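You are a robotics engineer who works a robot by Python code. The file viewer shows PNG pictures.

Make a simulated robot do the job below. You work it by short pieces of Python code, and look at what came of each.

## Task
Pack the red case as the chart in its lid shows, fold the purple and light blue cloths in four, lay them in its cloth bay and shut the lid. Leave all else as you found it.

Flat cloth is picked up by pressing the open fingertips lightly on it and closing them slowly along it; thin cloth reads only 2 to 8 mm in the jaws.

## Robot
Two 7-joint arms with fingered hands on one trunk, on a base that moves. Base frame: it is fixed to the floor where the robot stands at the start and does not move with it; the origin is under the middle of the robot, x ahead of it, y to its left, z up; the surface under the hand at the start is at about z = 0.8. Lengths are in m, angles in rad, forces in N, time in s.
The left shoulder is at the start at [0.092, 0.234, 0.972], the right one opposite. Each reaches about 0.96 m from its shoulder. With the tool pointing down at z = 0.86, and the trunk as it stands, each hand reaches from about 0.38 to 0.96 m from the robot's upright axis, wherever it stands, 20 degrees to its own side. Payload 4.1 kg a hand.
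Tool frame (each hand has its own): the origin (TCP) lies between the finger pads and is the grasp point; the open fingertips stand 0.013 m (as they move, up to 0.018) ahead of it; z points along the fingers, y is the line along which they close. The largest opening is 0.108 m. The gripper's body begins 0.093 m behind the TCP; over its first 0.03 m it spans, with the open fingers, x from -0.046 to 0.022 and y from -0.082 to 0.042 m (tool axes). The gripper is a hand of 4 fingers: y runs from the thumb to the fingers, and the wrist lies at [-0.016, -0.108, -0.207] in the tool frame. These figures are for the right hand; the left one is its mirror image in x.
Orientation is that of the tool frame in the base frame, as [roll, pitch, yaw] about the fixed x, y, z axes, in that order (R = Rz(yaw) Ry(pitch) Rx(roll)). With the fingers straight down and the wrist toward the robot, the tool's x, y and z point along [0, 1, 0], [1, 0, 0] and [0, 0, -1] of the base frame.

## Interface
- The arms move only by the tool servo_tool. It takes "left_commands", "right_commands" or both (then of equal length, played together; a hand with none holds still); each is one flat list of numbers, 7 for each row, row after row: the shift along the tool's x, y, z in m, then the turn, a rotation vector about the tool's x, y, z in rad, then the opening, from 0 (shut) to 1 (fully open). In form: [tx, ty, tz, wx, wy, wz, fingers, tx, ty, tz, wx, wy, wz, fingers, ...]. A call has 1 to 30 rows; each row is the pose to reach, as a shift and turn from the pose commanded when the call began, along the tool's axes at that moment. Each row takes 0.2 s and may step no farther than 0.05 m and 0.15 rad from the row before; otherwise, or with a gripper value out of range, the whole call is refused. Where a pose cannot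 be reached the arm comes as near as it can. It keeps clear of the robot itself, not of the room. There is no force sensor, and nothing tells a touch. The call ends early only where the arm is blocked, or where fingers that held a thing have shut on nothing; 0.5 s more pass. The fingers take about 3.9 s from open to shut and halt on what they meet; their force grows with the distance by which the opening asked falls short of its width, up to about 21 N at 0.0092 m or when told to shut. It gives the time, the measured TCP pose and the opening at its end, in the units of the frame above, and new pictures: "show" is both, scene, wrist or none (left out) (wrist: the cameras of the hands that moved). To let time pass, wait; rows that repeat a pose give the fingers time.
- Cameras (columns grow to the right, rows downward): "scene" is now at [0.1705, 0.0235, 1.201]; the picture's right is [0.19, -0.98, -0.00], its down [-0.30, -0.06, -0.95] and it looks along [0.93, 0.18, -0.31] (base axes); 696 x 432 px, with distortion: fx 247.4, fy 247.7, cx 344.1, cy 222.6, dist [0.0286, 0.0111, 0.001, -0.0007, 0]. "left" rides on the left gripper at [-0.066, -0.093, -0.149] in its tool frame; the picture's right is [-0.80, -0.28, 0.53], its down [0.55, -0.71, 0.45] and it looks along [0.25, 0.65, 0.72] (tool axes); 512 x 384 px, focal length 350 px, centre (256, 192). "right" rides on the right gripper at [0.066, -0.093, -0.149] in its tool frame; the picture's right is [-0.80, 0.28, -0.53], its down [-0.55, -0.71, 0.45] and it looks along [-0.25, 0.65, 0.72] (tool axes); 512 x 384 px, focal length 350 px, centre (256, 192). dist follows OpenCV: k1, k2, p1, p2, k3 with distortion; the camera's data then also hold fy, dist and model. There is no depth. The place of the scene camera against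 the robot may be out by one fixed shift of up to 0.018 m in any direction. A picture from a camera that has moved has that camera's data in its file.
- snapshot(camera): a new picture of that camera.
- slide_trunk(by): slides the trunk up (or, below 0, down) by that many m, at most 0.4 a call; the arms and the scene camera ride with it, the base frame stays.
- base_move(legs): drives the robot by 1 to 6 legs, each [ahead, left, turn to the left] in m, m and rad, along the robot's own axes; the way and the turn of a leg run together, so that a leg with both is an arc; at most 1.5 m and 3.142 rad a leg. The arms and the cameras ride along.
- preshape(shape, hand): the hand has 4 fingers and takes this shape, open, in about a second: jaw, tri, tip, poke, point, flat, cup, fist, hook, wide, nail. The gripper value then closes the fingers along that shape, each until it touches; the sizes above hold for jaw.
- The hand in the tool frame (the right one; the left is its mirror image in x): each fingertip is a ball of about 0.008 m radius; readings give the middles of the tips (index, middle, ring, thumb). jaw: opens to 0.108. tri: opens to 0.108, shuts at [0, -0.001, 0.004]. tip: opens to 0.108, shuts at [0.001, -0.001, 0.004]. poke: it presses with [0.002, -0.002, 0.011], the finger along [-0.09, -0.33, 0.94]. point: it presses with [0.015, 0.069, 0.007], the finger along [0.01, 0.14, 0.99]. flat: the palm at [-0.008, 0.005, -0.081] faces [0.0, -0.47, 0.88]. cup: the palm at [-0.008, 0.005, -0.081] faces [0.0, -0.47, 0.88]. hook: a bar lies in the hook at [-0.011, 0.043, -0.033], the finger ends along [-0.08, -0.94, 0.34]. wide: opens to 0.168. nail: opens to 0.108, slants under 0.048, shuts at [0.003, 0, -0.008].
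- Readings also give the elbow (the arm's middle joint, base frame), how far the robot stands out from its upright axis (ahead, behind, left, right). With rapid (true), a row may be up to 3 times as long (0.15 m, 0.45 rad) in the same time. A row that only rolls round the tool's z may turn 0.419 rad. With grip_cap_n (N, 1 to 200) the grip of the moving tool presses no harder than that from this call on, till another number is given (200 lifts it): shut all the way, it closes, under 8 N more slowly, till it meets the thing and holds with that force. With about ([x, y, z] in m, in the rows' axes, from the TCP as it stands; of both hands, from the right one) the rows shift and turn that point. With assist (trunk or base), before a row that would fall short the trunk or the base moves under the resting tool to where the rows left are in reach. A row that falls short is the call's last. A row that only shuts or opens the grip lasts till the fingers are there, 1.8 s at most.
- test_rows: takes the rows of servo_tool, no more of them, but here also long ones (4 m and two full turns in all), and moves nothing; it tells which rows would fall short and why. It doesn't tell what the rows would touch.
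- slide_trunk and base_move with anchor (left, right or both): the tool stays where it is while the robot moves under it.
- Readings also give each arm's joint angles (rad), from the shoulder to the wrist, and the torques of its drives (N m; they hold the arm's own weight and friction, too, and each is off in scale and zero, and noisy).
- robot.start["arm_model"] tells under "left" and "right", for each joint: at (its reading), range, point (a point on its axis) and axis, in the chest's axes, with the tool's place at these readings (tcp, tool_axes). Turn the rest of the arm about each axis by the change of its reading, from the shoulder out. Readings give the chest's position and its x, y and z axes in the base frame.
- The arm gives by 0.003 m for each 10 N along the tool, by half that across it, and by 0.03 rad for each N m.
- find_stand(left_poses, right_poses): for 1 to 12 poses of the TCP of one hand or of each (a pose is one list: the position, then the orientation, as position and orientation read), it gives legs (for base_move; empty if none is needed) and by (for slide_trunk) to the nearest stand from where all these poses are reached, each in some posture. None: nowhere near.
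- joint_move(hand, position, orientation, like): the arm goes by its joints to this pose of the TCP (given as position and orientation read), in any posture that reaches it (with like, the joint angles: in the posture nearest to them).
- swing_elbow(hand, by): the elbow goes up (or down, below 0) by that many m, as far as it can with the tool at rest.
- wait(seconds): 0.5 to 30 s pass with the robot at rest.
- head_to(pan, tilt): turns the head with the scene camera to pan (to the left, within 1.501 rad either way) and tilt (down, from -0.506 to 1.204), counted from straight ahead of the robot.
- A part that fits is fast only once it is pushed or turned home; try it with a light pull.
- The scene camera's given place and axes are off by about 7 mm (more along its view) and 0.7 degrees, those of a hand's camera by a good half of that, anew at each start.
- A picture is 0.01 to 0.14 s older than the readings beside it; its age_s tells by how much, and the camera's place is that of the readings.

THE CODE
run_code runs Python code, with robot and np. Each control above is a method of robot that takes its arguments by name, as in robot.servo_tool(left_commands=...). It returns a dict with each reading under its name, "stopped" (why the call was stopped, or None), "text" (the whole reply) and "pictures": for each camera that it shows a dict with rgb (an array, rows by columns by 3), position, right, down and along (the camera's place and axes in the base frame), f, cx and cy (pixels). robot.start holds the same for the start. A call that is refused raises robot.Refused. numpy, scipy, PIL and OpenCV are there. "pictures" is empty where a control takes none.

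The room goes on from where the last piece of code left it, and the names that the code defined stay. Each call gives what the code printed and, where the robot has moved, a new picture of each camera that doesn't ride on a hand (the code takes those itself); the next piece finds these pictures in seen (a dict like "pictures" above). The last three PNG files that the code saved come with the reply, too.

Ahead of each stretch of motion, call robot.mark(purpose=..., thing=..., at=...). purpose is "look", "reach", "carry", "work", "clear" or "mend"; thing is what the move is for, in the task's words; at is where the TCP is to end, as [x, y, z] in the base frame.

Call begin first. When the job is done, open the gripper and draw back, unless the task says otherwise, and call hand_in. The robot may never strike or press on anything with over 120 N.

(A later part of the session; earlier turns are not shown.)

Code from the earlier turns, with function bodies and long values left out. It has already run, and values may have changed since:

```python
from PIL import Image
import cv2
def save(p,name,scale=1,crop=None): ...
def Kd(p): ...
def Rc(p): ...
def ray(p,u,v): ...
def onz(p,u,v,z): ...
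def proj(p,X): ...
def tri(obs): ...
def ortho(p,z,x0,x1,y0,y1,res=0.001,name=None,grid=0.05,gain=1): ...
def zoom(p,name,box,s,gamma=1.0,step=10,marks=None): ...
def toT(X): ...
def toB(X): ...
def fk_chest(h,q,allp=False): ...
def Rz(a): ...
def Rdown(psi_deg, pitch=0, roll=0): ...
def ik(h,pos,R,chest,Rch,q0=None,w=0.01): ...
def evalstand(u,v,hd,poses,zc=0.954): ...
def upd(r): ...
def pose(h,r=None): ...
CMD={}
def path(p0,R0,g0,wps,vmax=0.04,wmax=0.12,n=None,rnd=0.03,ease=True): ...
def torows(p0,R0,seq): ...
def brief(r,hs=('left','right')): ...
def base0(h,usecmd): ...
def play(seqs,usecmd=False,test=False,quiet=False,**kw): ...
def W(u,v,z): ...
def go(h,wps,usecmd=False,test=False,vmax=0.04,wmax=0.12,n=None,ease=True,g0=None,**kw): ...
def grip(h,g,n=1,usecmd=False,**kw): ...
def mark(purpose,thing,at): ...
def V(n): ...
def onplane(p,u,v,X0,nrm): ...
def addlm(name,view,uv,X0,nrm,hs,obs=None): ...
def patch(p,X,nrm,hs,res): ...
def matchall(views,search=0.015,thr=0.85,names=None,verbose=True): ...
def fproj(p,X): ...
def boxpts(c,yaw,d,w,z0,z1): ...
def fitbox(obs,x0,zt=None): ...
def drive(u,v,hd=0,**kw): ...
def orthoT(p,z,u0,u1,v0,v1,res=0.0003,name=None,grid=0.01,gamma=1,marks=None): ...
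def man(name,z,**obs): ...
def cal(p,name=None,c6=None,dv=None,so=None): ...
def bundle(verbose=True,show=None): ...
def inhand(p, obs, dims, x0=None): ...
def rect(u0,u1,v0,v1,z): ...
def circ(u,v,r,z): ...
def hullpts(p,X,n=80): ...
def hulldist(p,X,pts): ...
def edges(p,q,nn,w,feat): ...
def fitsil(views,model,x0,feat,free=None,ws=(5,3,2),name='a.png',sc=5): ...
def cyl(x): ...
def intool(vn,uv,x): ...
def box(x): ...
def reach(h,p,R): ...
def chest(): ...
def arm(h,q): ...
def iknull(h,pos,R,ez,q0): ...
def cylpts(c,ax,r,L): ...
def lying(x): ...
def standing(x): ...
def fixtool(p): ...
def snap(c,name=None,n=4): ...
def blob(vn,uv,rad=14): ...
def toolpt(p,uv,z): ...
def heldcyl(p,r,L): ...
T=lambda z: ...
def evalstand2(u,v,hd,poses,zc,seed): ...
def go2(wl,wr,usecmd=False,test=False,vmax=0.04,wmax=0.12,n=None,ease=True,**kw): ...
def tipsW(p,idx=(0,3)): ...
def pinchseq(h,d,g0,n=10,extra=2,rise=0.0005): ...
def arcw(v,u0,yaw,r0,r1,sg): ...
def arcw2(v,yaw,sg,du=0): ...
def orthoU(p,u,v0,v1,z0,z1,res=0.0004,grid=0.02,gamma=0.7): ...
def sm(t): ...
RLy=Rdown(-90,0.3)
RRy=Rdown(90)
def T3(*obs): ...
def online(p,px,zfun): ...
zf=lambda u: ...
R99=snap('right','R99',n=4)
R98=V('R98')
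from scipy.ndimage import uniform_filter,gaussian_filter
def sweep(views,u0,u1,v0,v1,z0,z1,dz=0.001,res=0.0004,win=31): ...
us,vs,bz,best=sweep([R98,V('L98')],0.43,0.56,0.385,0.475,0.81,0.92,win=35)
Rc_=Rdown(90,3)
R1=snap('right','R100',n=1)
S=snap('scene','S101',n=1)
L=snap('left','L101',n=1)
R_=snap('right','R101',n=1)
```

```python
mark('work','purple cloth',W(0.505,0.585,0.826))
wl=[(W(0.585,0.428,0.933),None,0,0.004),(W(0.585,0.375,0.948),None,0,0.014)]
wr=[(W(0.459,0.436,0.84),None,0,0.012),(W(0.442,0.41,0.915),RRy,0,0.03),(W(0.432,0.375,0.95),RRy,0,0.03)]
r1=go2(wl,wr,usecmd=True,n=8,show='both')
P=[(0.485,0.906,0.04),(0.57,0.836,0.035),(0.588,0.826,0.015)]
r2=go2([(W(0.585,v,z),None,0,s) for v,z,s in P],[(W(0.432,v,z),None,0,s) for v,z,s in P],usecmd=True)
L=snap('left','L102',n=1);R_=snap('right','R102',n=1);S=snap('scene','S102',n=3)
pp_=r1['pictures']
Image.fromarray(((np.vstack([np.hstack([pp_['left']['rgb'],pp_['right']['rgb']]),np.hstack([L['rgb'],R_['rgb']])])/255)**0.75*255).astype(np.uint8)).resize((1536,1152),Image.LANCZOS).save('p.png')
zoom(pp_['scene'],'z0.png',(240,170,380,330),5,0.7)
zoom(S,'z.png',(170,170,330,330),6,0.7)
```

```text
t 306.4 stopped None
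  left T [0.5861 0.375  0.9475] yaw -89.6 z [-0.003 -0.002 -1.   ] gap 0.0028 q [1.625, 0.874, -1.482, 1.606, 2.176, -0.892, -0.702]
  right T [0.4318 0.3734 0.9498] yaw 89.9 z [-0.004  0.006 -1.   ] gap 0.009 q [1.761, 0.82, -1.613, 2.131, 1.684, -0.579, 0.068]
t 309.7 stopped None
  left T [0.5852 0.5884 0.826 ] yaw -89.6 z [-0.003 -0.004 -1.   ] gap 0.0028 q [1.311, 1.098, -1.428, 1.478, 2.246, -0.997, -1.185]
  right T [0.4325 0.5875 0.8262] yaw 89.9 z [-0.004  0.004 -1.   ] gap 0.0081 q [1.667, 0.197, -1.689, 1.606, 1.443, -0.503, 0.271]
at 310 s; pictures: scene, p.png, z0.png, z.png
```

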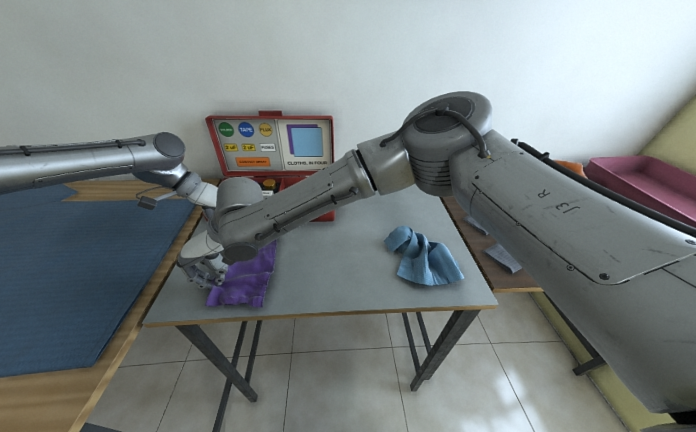

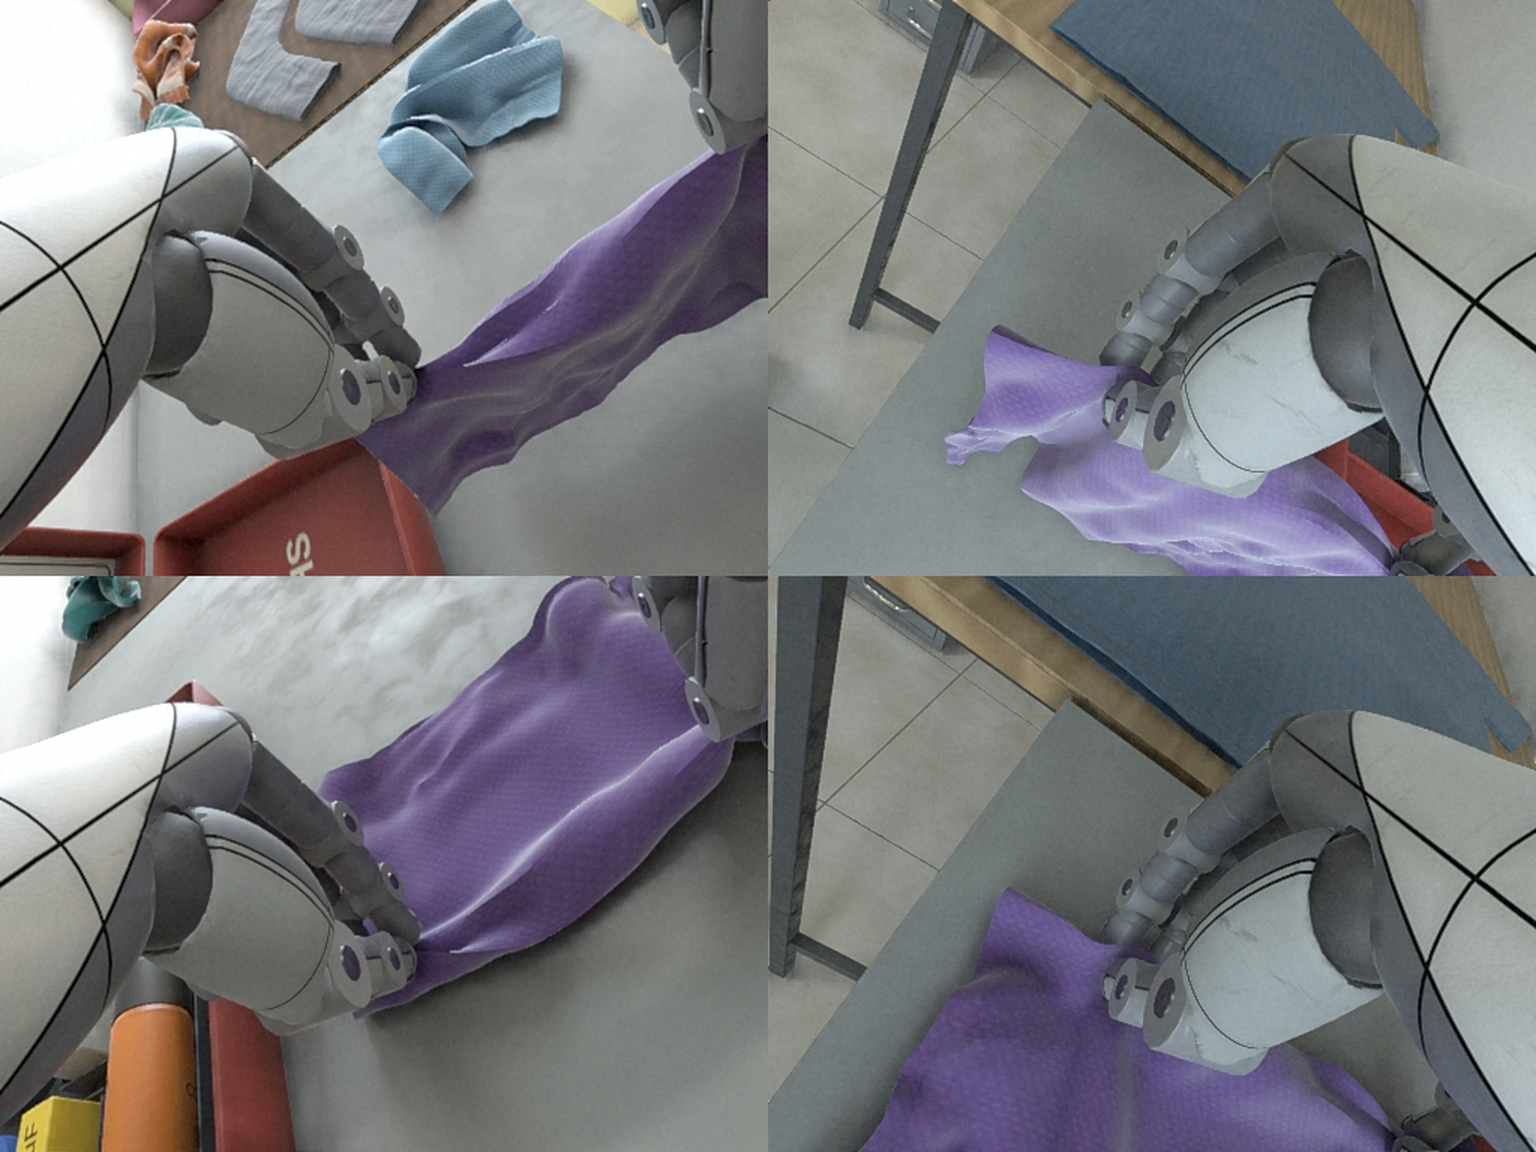

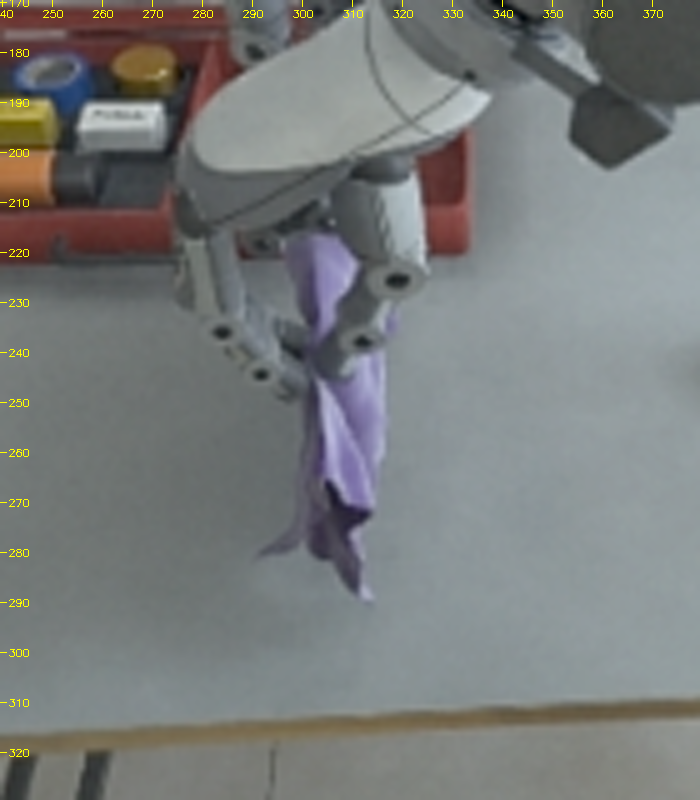

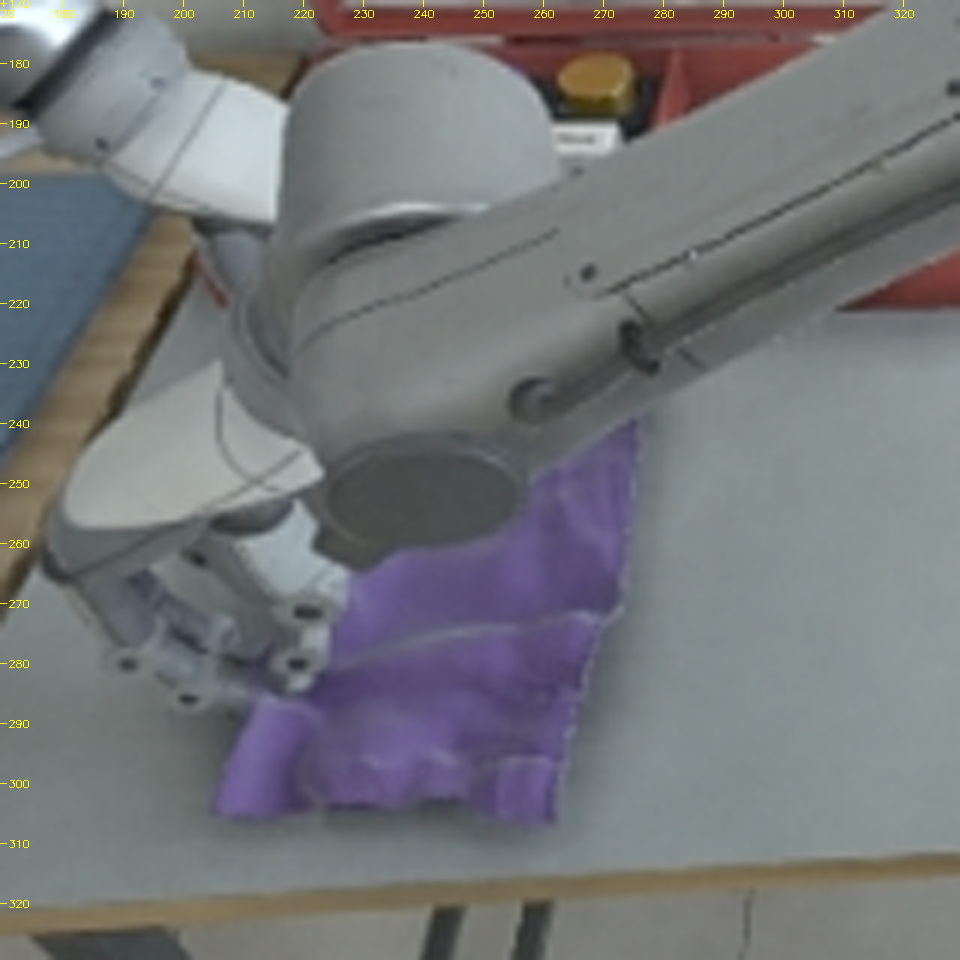

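```python
L=snap('left','L102',n=4);R_=snap('right','R102',n=4);S=snap('scene','S102',n=6)
kw=dict(gamma=0.7,grid=0.02)
ims=[orthoT(p,0.807,0.35,0.65,0.44,0.64,0.00033,**kw) for p in (S,L,R_)]
Image.fromarray(np.hstack(ims)).save('o.png')
zoom(S,'z.png',(195,235,290,320),11,0.7,step=5)
zoom(L,'l.png',(200,0,512,310),3.6,0.7)
```

```text
at 310 s; pictures: o.png, z.png, l.png
```

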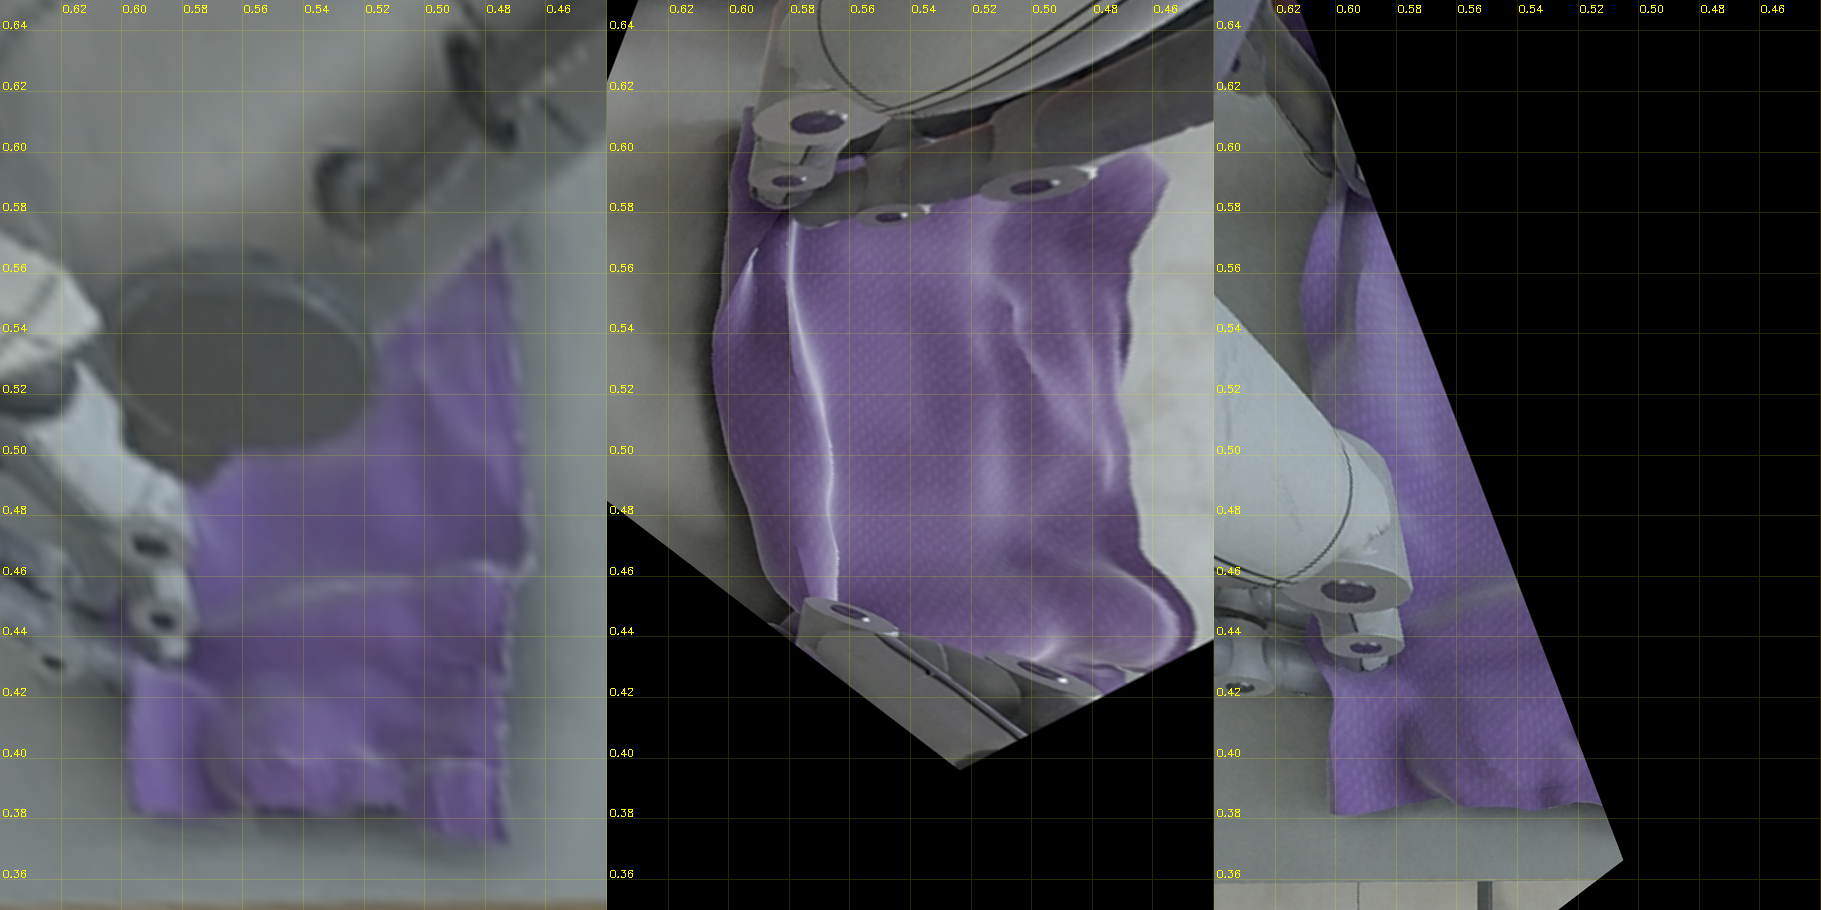

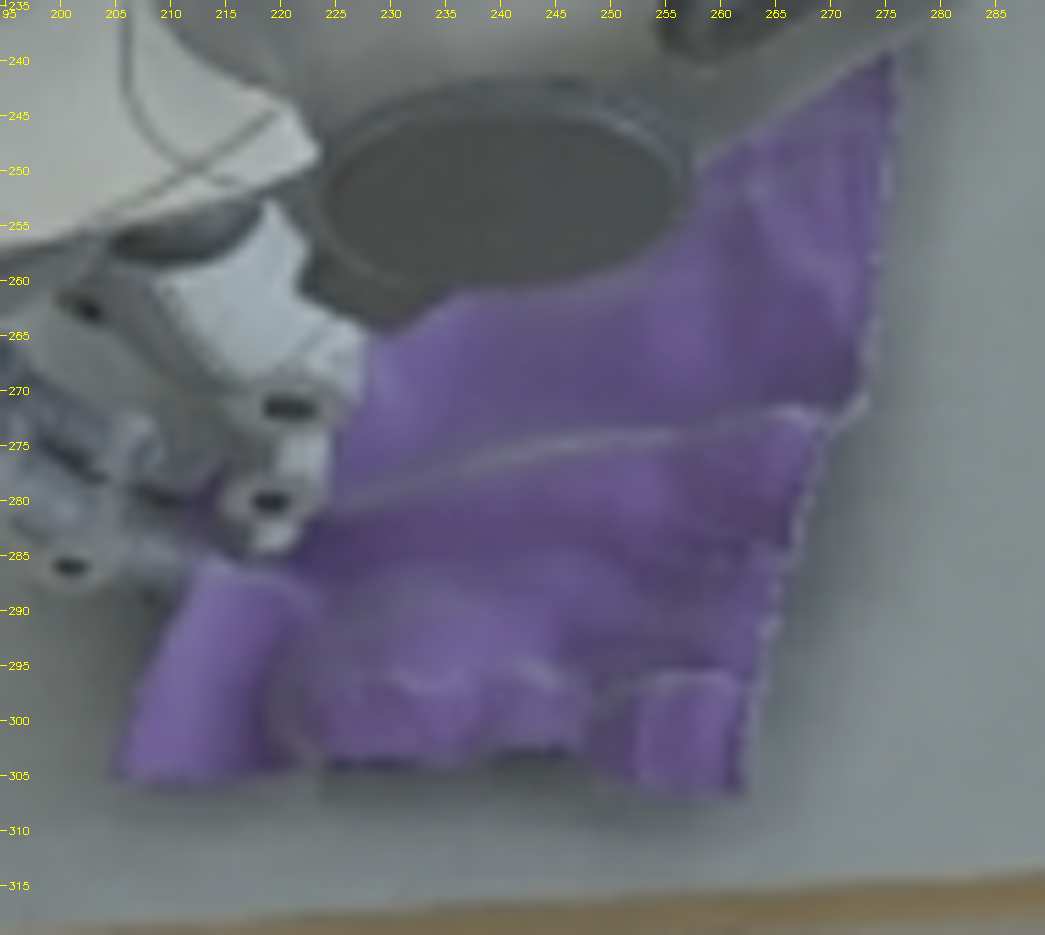

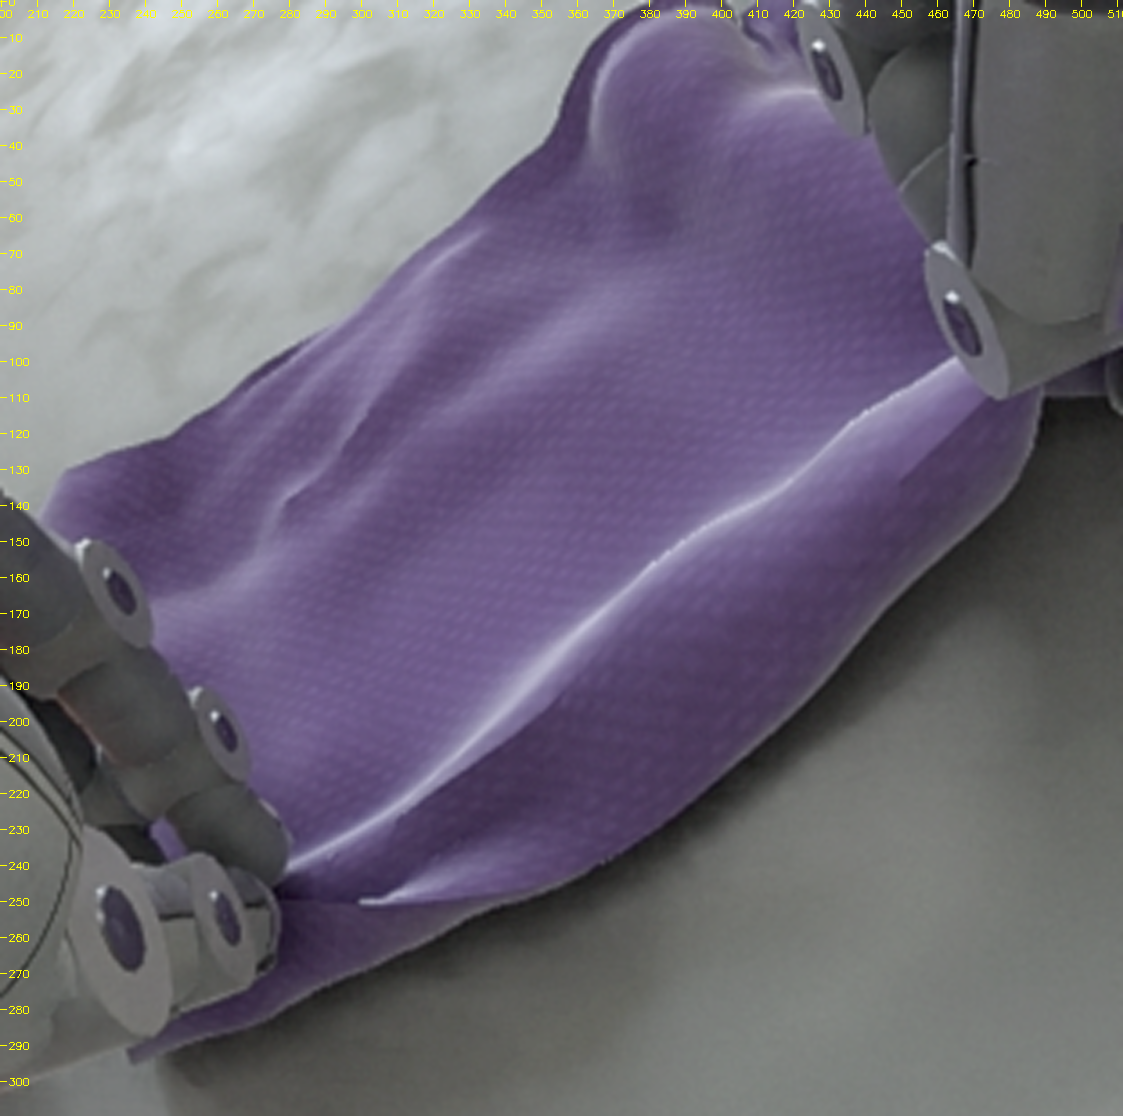

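```python
mark('work','purple cloth',W(0.505,0.63,0.821))
pl0,_=CMD['left'];pr0,_=CMD['right']
n=6
sl=[(pl0+(W(0.583,0.606,0.8215)-pl0)*k/n,RLy,0.05*k) for k in range(1,n+1)]
sr=[(pr0+(W(0.432,0.606,0.8205)-pr0)*k/n,RRy,0.05*k) for k in range(1,n+1)]
sl+=[(W(0.583,0.606+0.007*k,0.8215),RLy,0.3) for k in range(1,4)]
sr+=[(W(0.432,0.606+0.007*k,0.8205),RRy,0.3) for k in range(1,4)]
play({'left':sl,'right':sr},usecmd=True)
L=snap('left','L103',n=3);R_=snap('right','R103',n=3);S=snap('scene','S103',n=5)
kw=dict(gamma=0.7,grid=0.02)
ims=[orthoT(p,0.807,0.35,0.65,0.45,0.66,0.00035,**kw) for p in (S,L,R_)]
Image.fromarray(np.hstack(ims)).save('o.png')
zoom(S,'z.png',(180,235,290,320),10,0.7,step=5)
```

```text
t 312.1 stopped None
  left T [0.5832 0.6276 0.8221] yaw -89.6 z [-0.002 -0.004 -1.   ] gap 0.031 q [1.267, 1.133, -1.388, 1.428, 2.262, -1.056, -1.262]
  right T [0.4324 0.6261 0.8209] yaw 89.9 z [-0.004  0.004 -1.   ] gap 0.0319 q [1.663, 0.091, -1.66, 1.47, 1.506, -0.531, 0.204]
at 312 s; pictures: scene, o.png, z.png
```

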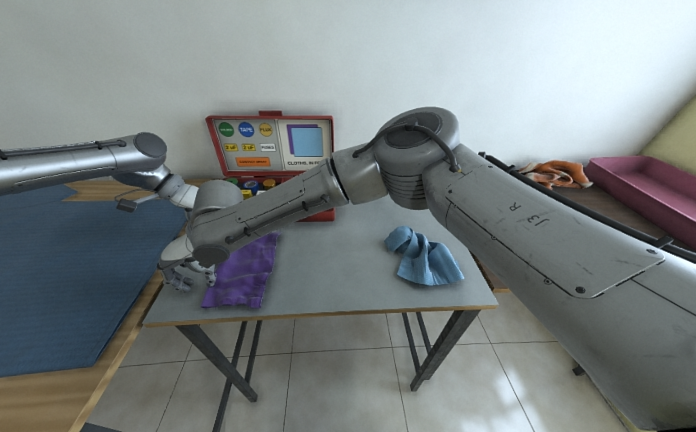

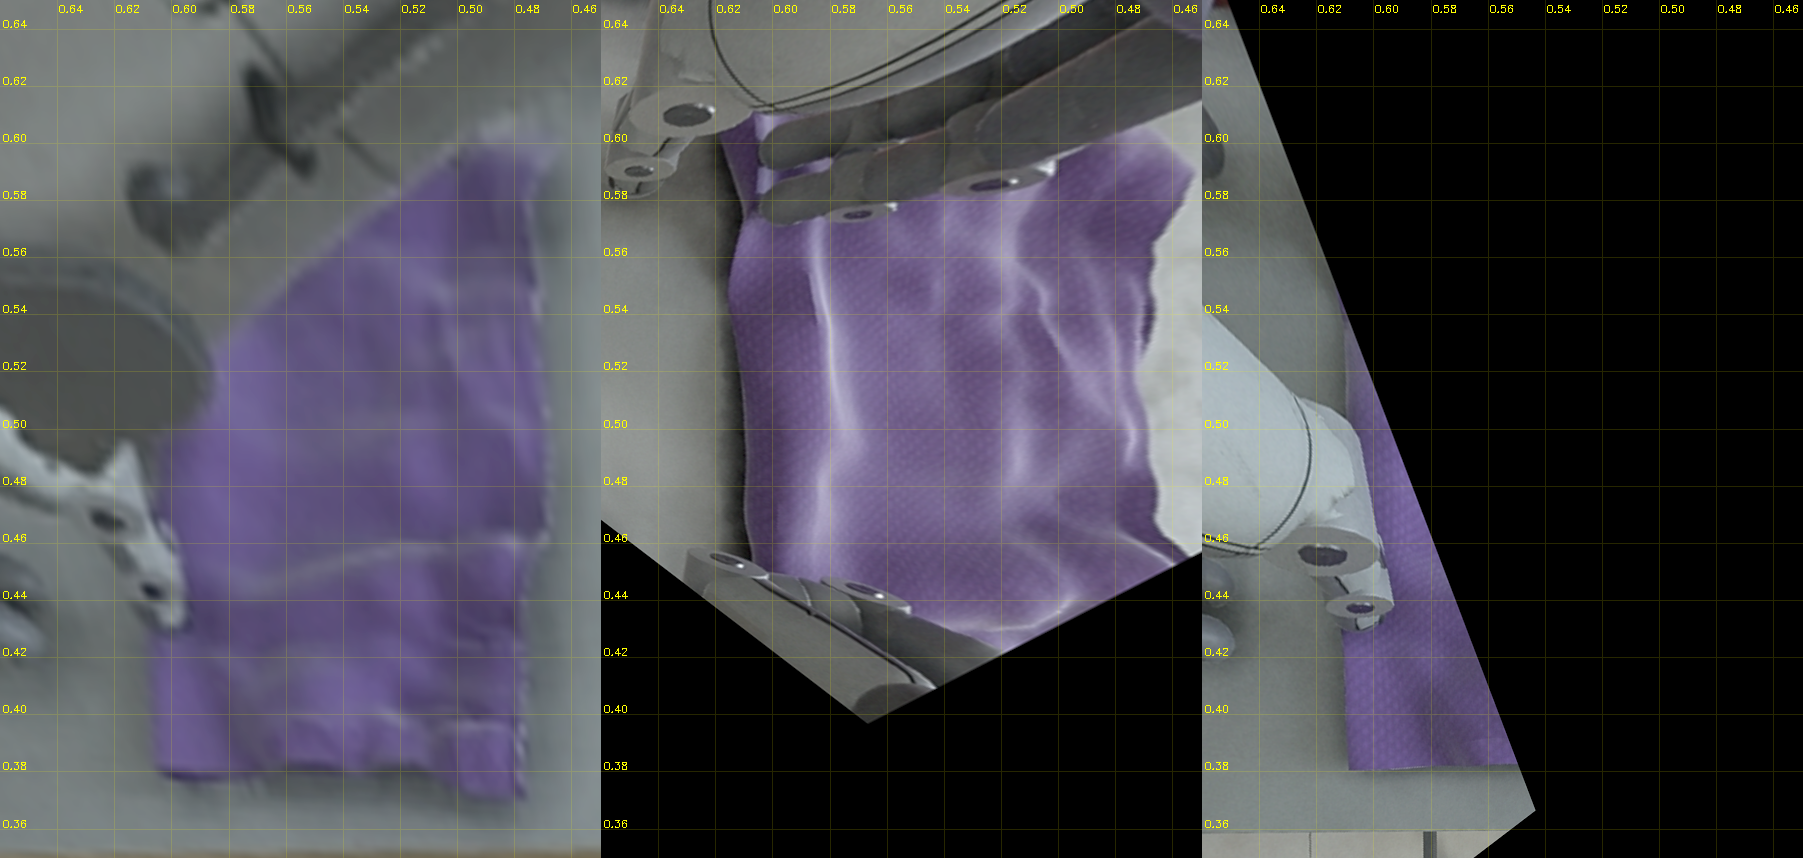

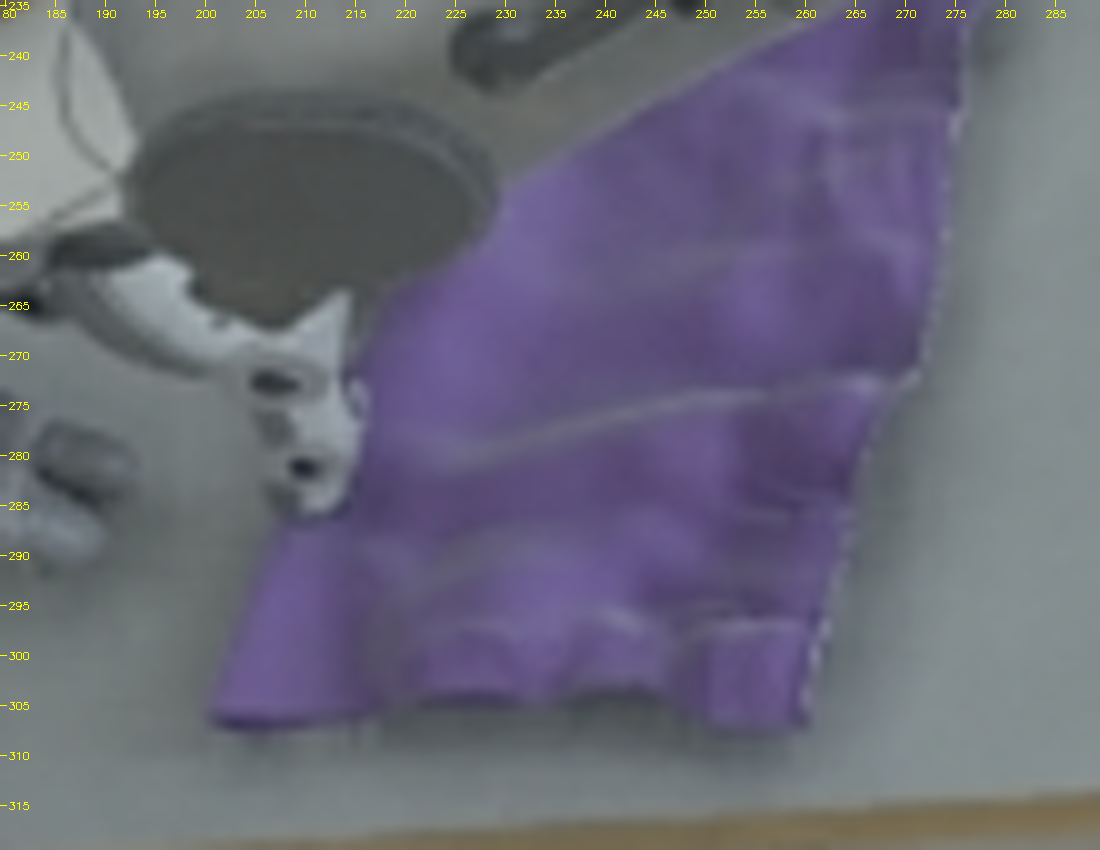

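```python
mark('mend','purple cloth',W(0.49,0.49,0.86))
RLq=Rdown(-18,0.3);RRq=Rdown(15)
wl=[(W(0.583,0.625,0.85),None,0.3,0.02),(W(0.578,0.56,0.875),Rdown(-55),0.36),(W(0.574,0.492,0.865),RLq,0.42)]
wr=[(W(0.43,0.622,0.85),None,0.3,0.02),(W(0.415,0.55,0.875),Rdown(52),0.36),(W(0.404,0.492,0.865),RRq,0.42)]
r=go2(wl,wr,usecmd=True,test=True,wmax=0.125)
if 'every row' in r['text']:
    go2(wl,wr,usecmd=True,wmax=0.125)
    L=snap('left','L104',n=3);R_=snap('right','R104',n=3);S=snap('scene','S104',n=3)
    ims=[orthoT(p,0.807,0.35,0.65,0.44,0.64,0.00035,gamma=0.7,grid=0.02) for p in (S,L,R_)]
    Image.fromarray(np.hstack(ims)).save('o.png')
    Image.fromarray(((np.hstack([L['rgb'],R_['rgb']])/255)**0.7*255).astype(np.uint8)).resize((1792,672),Image.LANCZOS).save('p.png')
```

```text
14 rows: every row is in reach
left fingertips at the last pose, as now bent (base frame): [[0.74, 0.183, 0.859], [0.752, 0.196, 0.86], [0.741, 0.23, 0.924], [0.711, 0.224, 0.861]]
right fingertips at the last pose, as now bent (base frame): [[0.598, 0.281, 0.861], [0.595, 0.263, 0.861], [0.561, 0.251, 0.925], [0.548, 0.279, 0.862]]
t 315.8 stopped None
  left T [0.5746 0.4923 0.864 ] yaw -17.9 z [-0.002  0.    -1.   ] gap 0.0431 q [1.45, 1.126, -1.731, 2.073, 0.756, -0.824, 1.349]
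  right T [0.4045 0.4913 0.8654] yaw 14.9 z [ 0.002  0.    -1.   ] gap 0.0434 q [1.602, 0.271, -1.621, 2.065, 0.796, -1.487, 1.993]
at 316 s; pictures: scene, o.png, p.png
```

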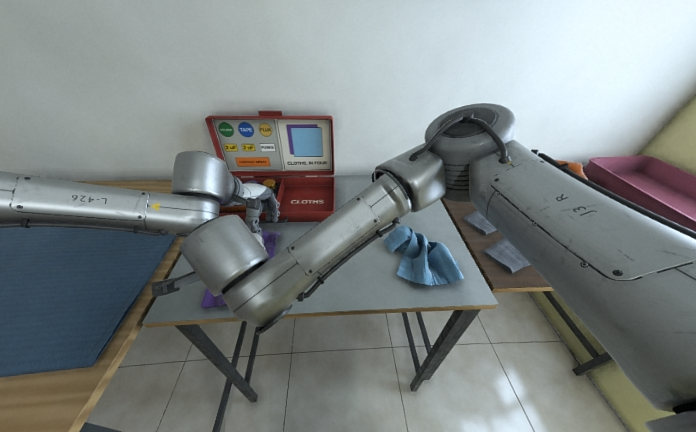

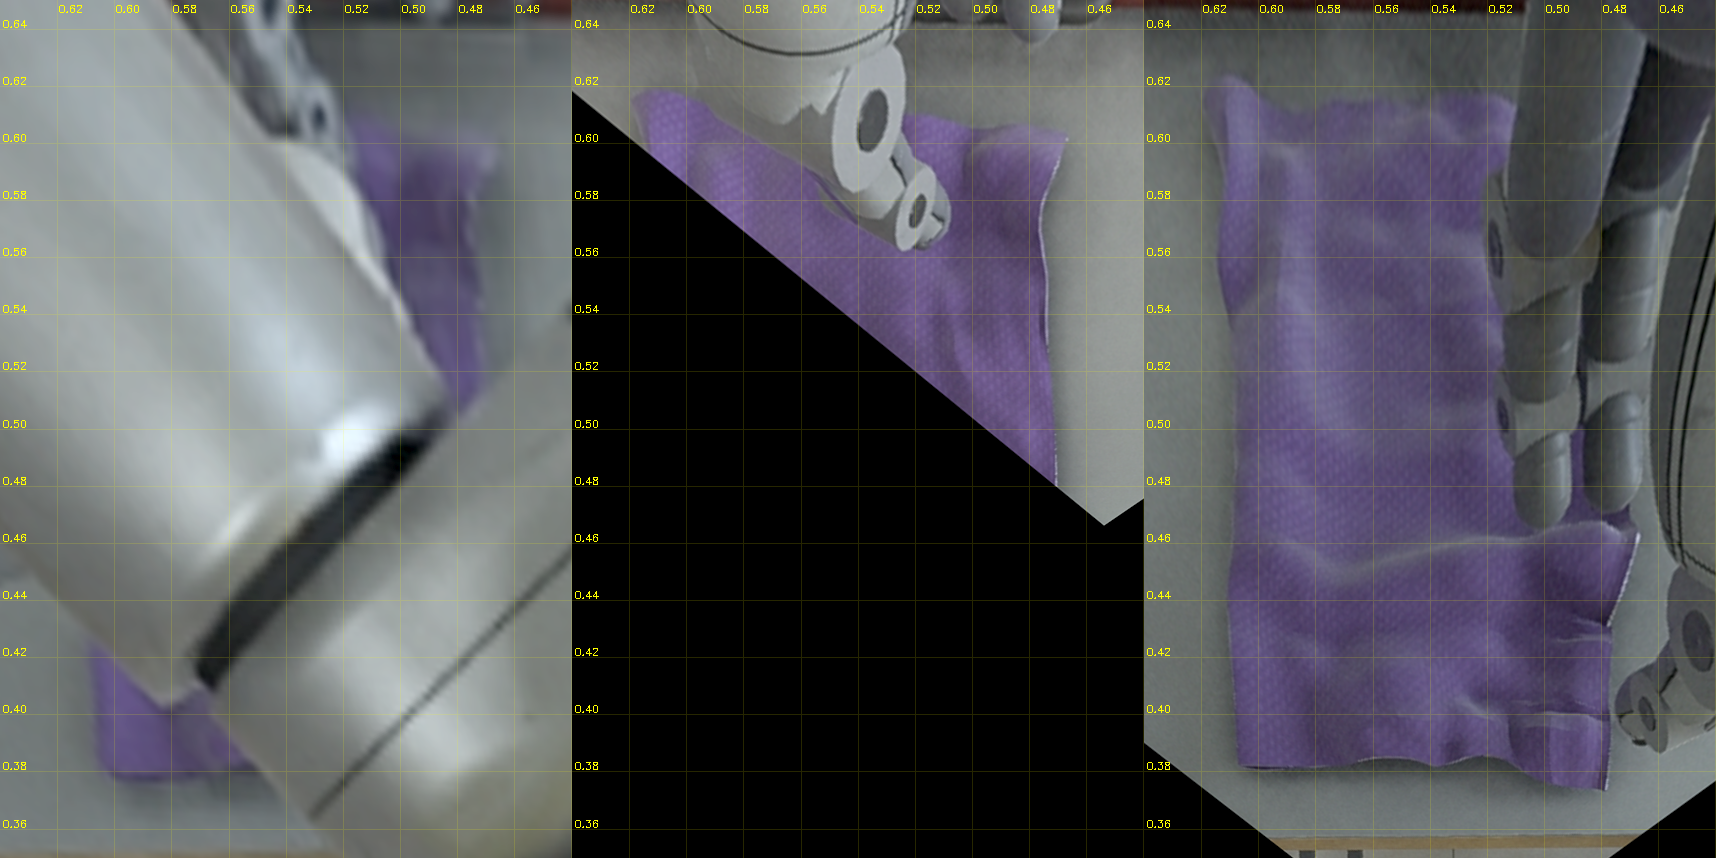

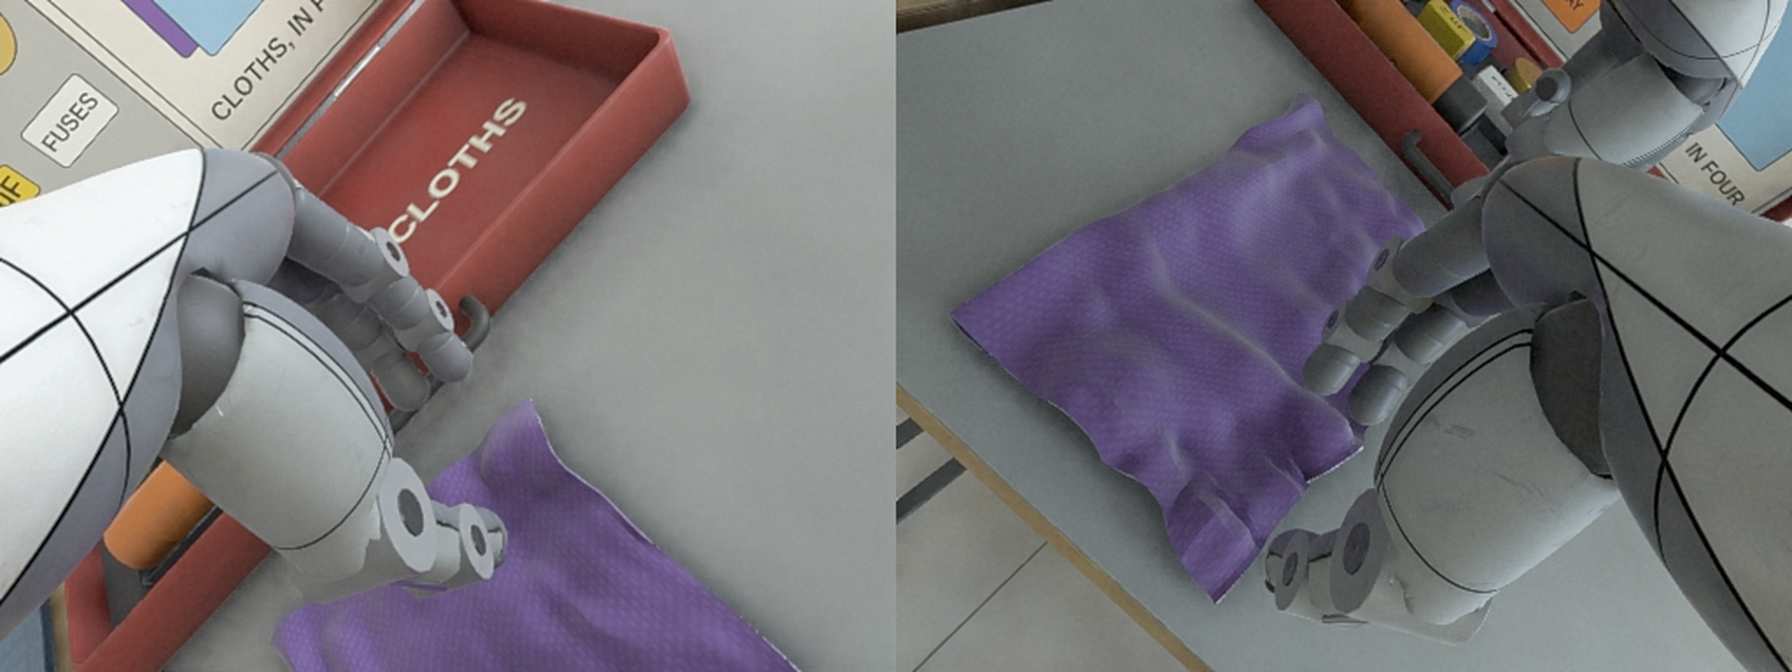

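```python
R_=snap('right','R104',n=8);L=snap('left','L104',n=8)
zoom(R_,'r.png',(20,160,280,360),5.5,0.5)
zoom(R_,'r2.png',(170,40,330,170),8,0.6)
zoom(L,'l.png',(140,210,400,384),5.5,0.7)
```

```text
at 316 s; pictures: r.png, r2.png, l.png
```

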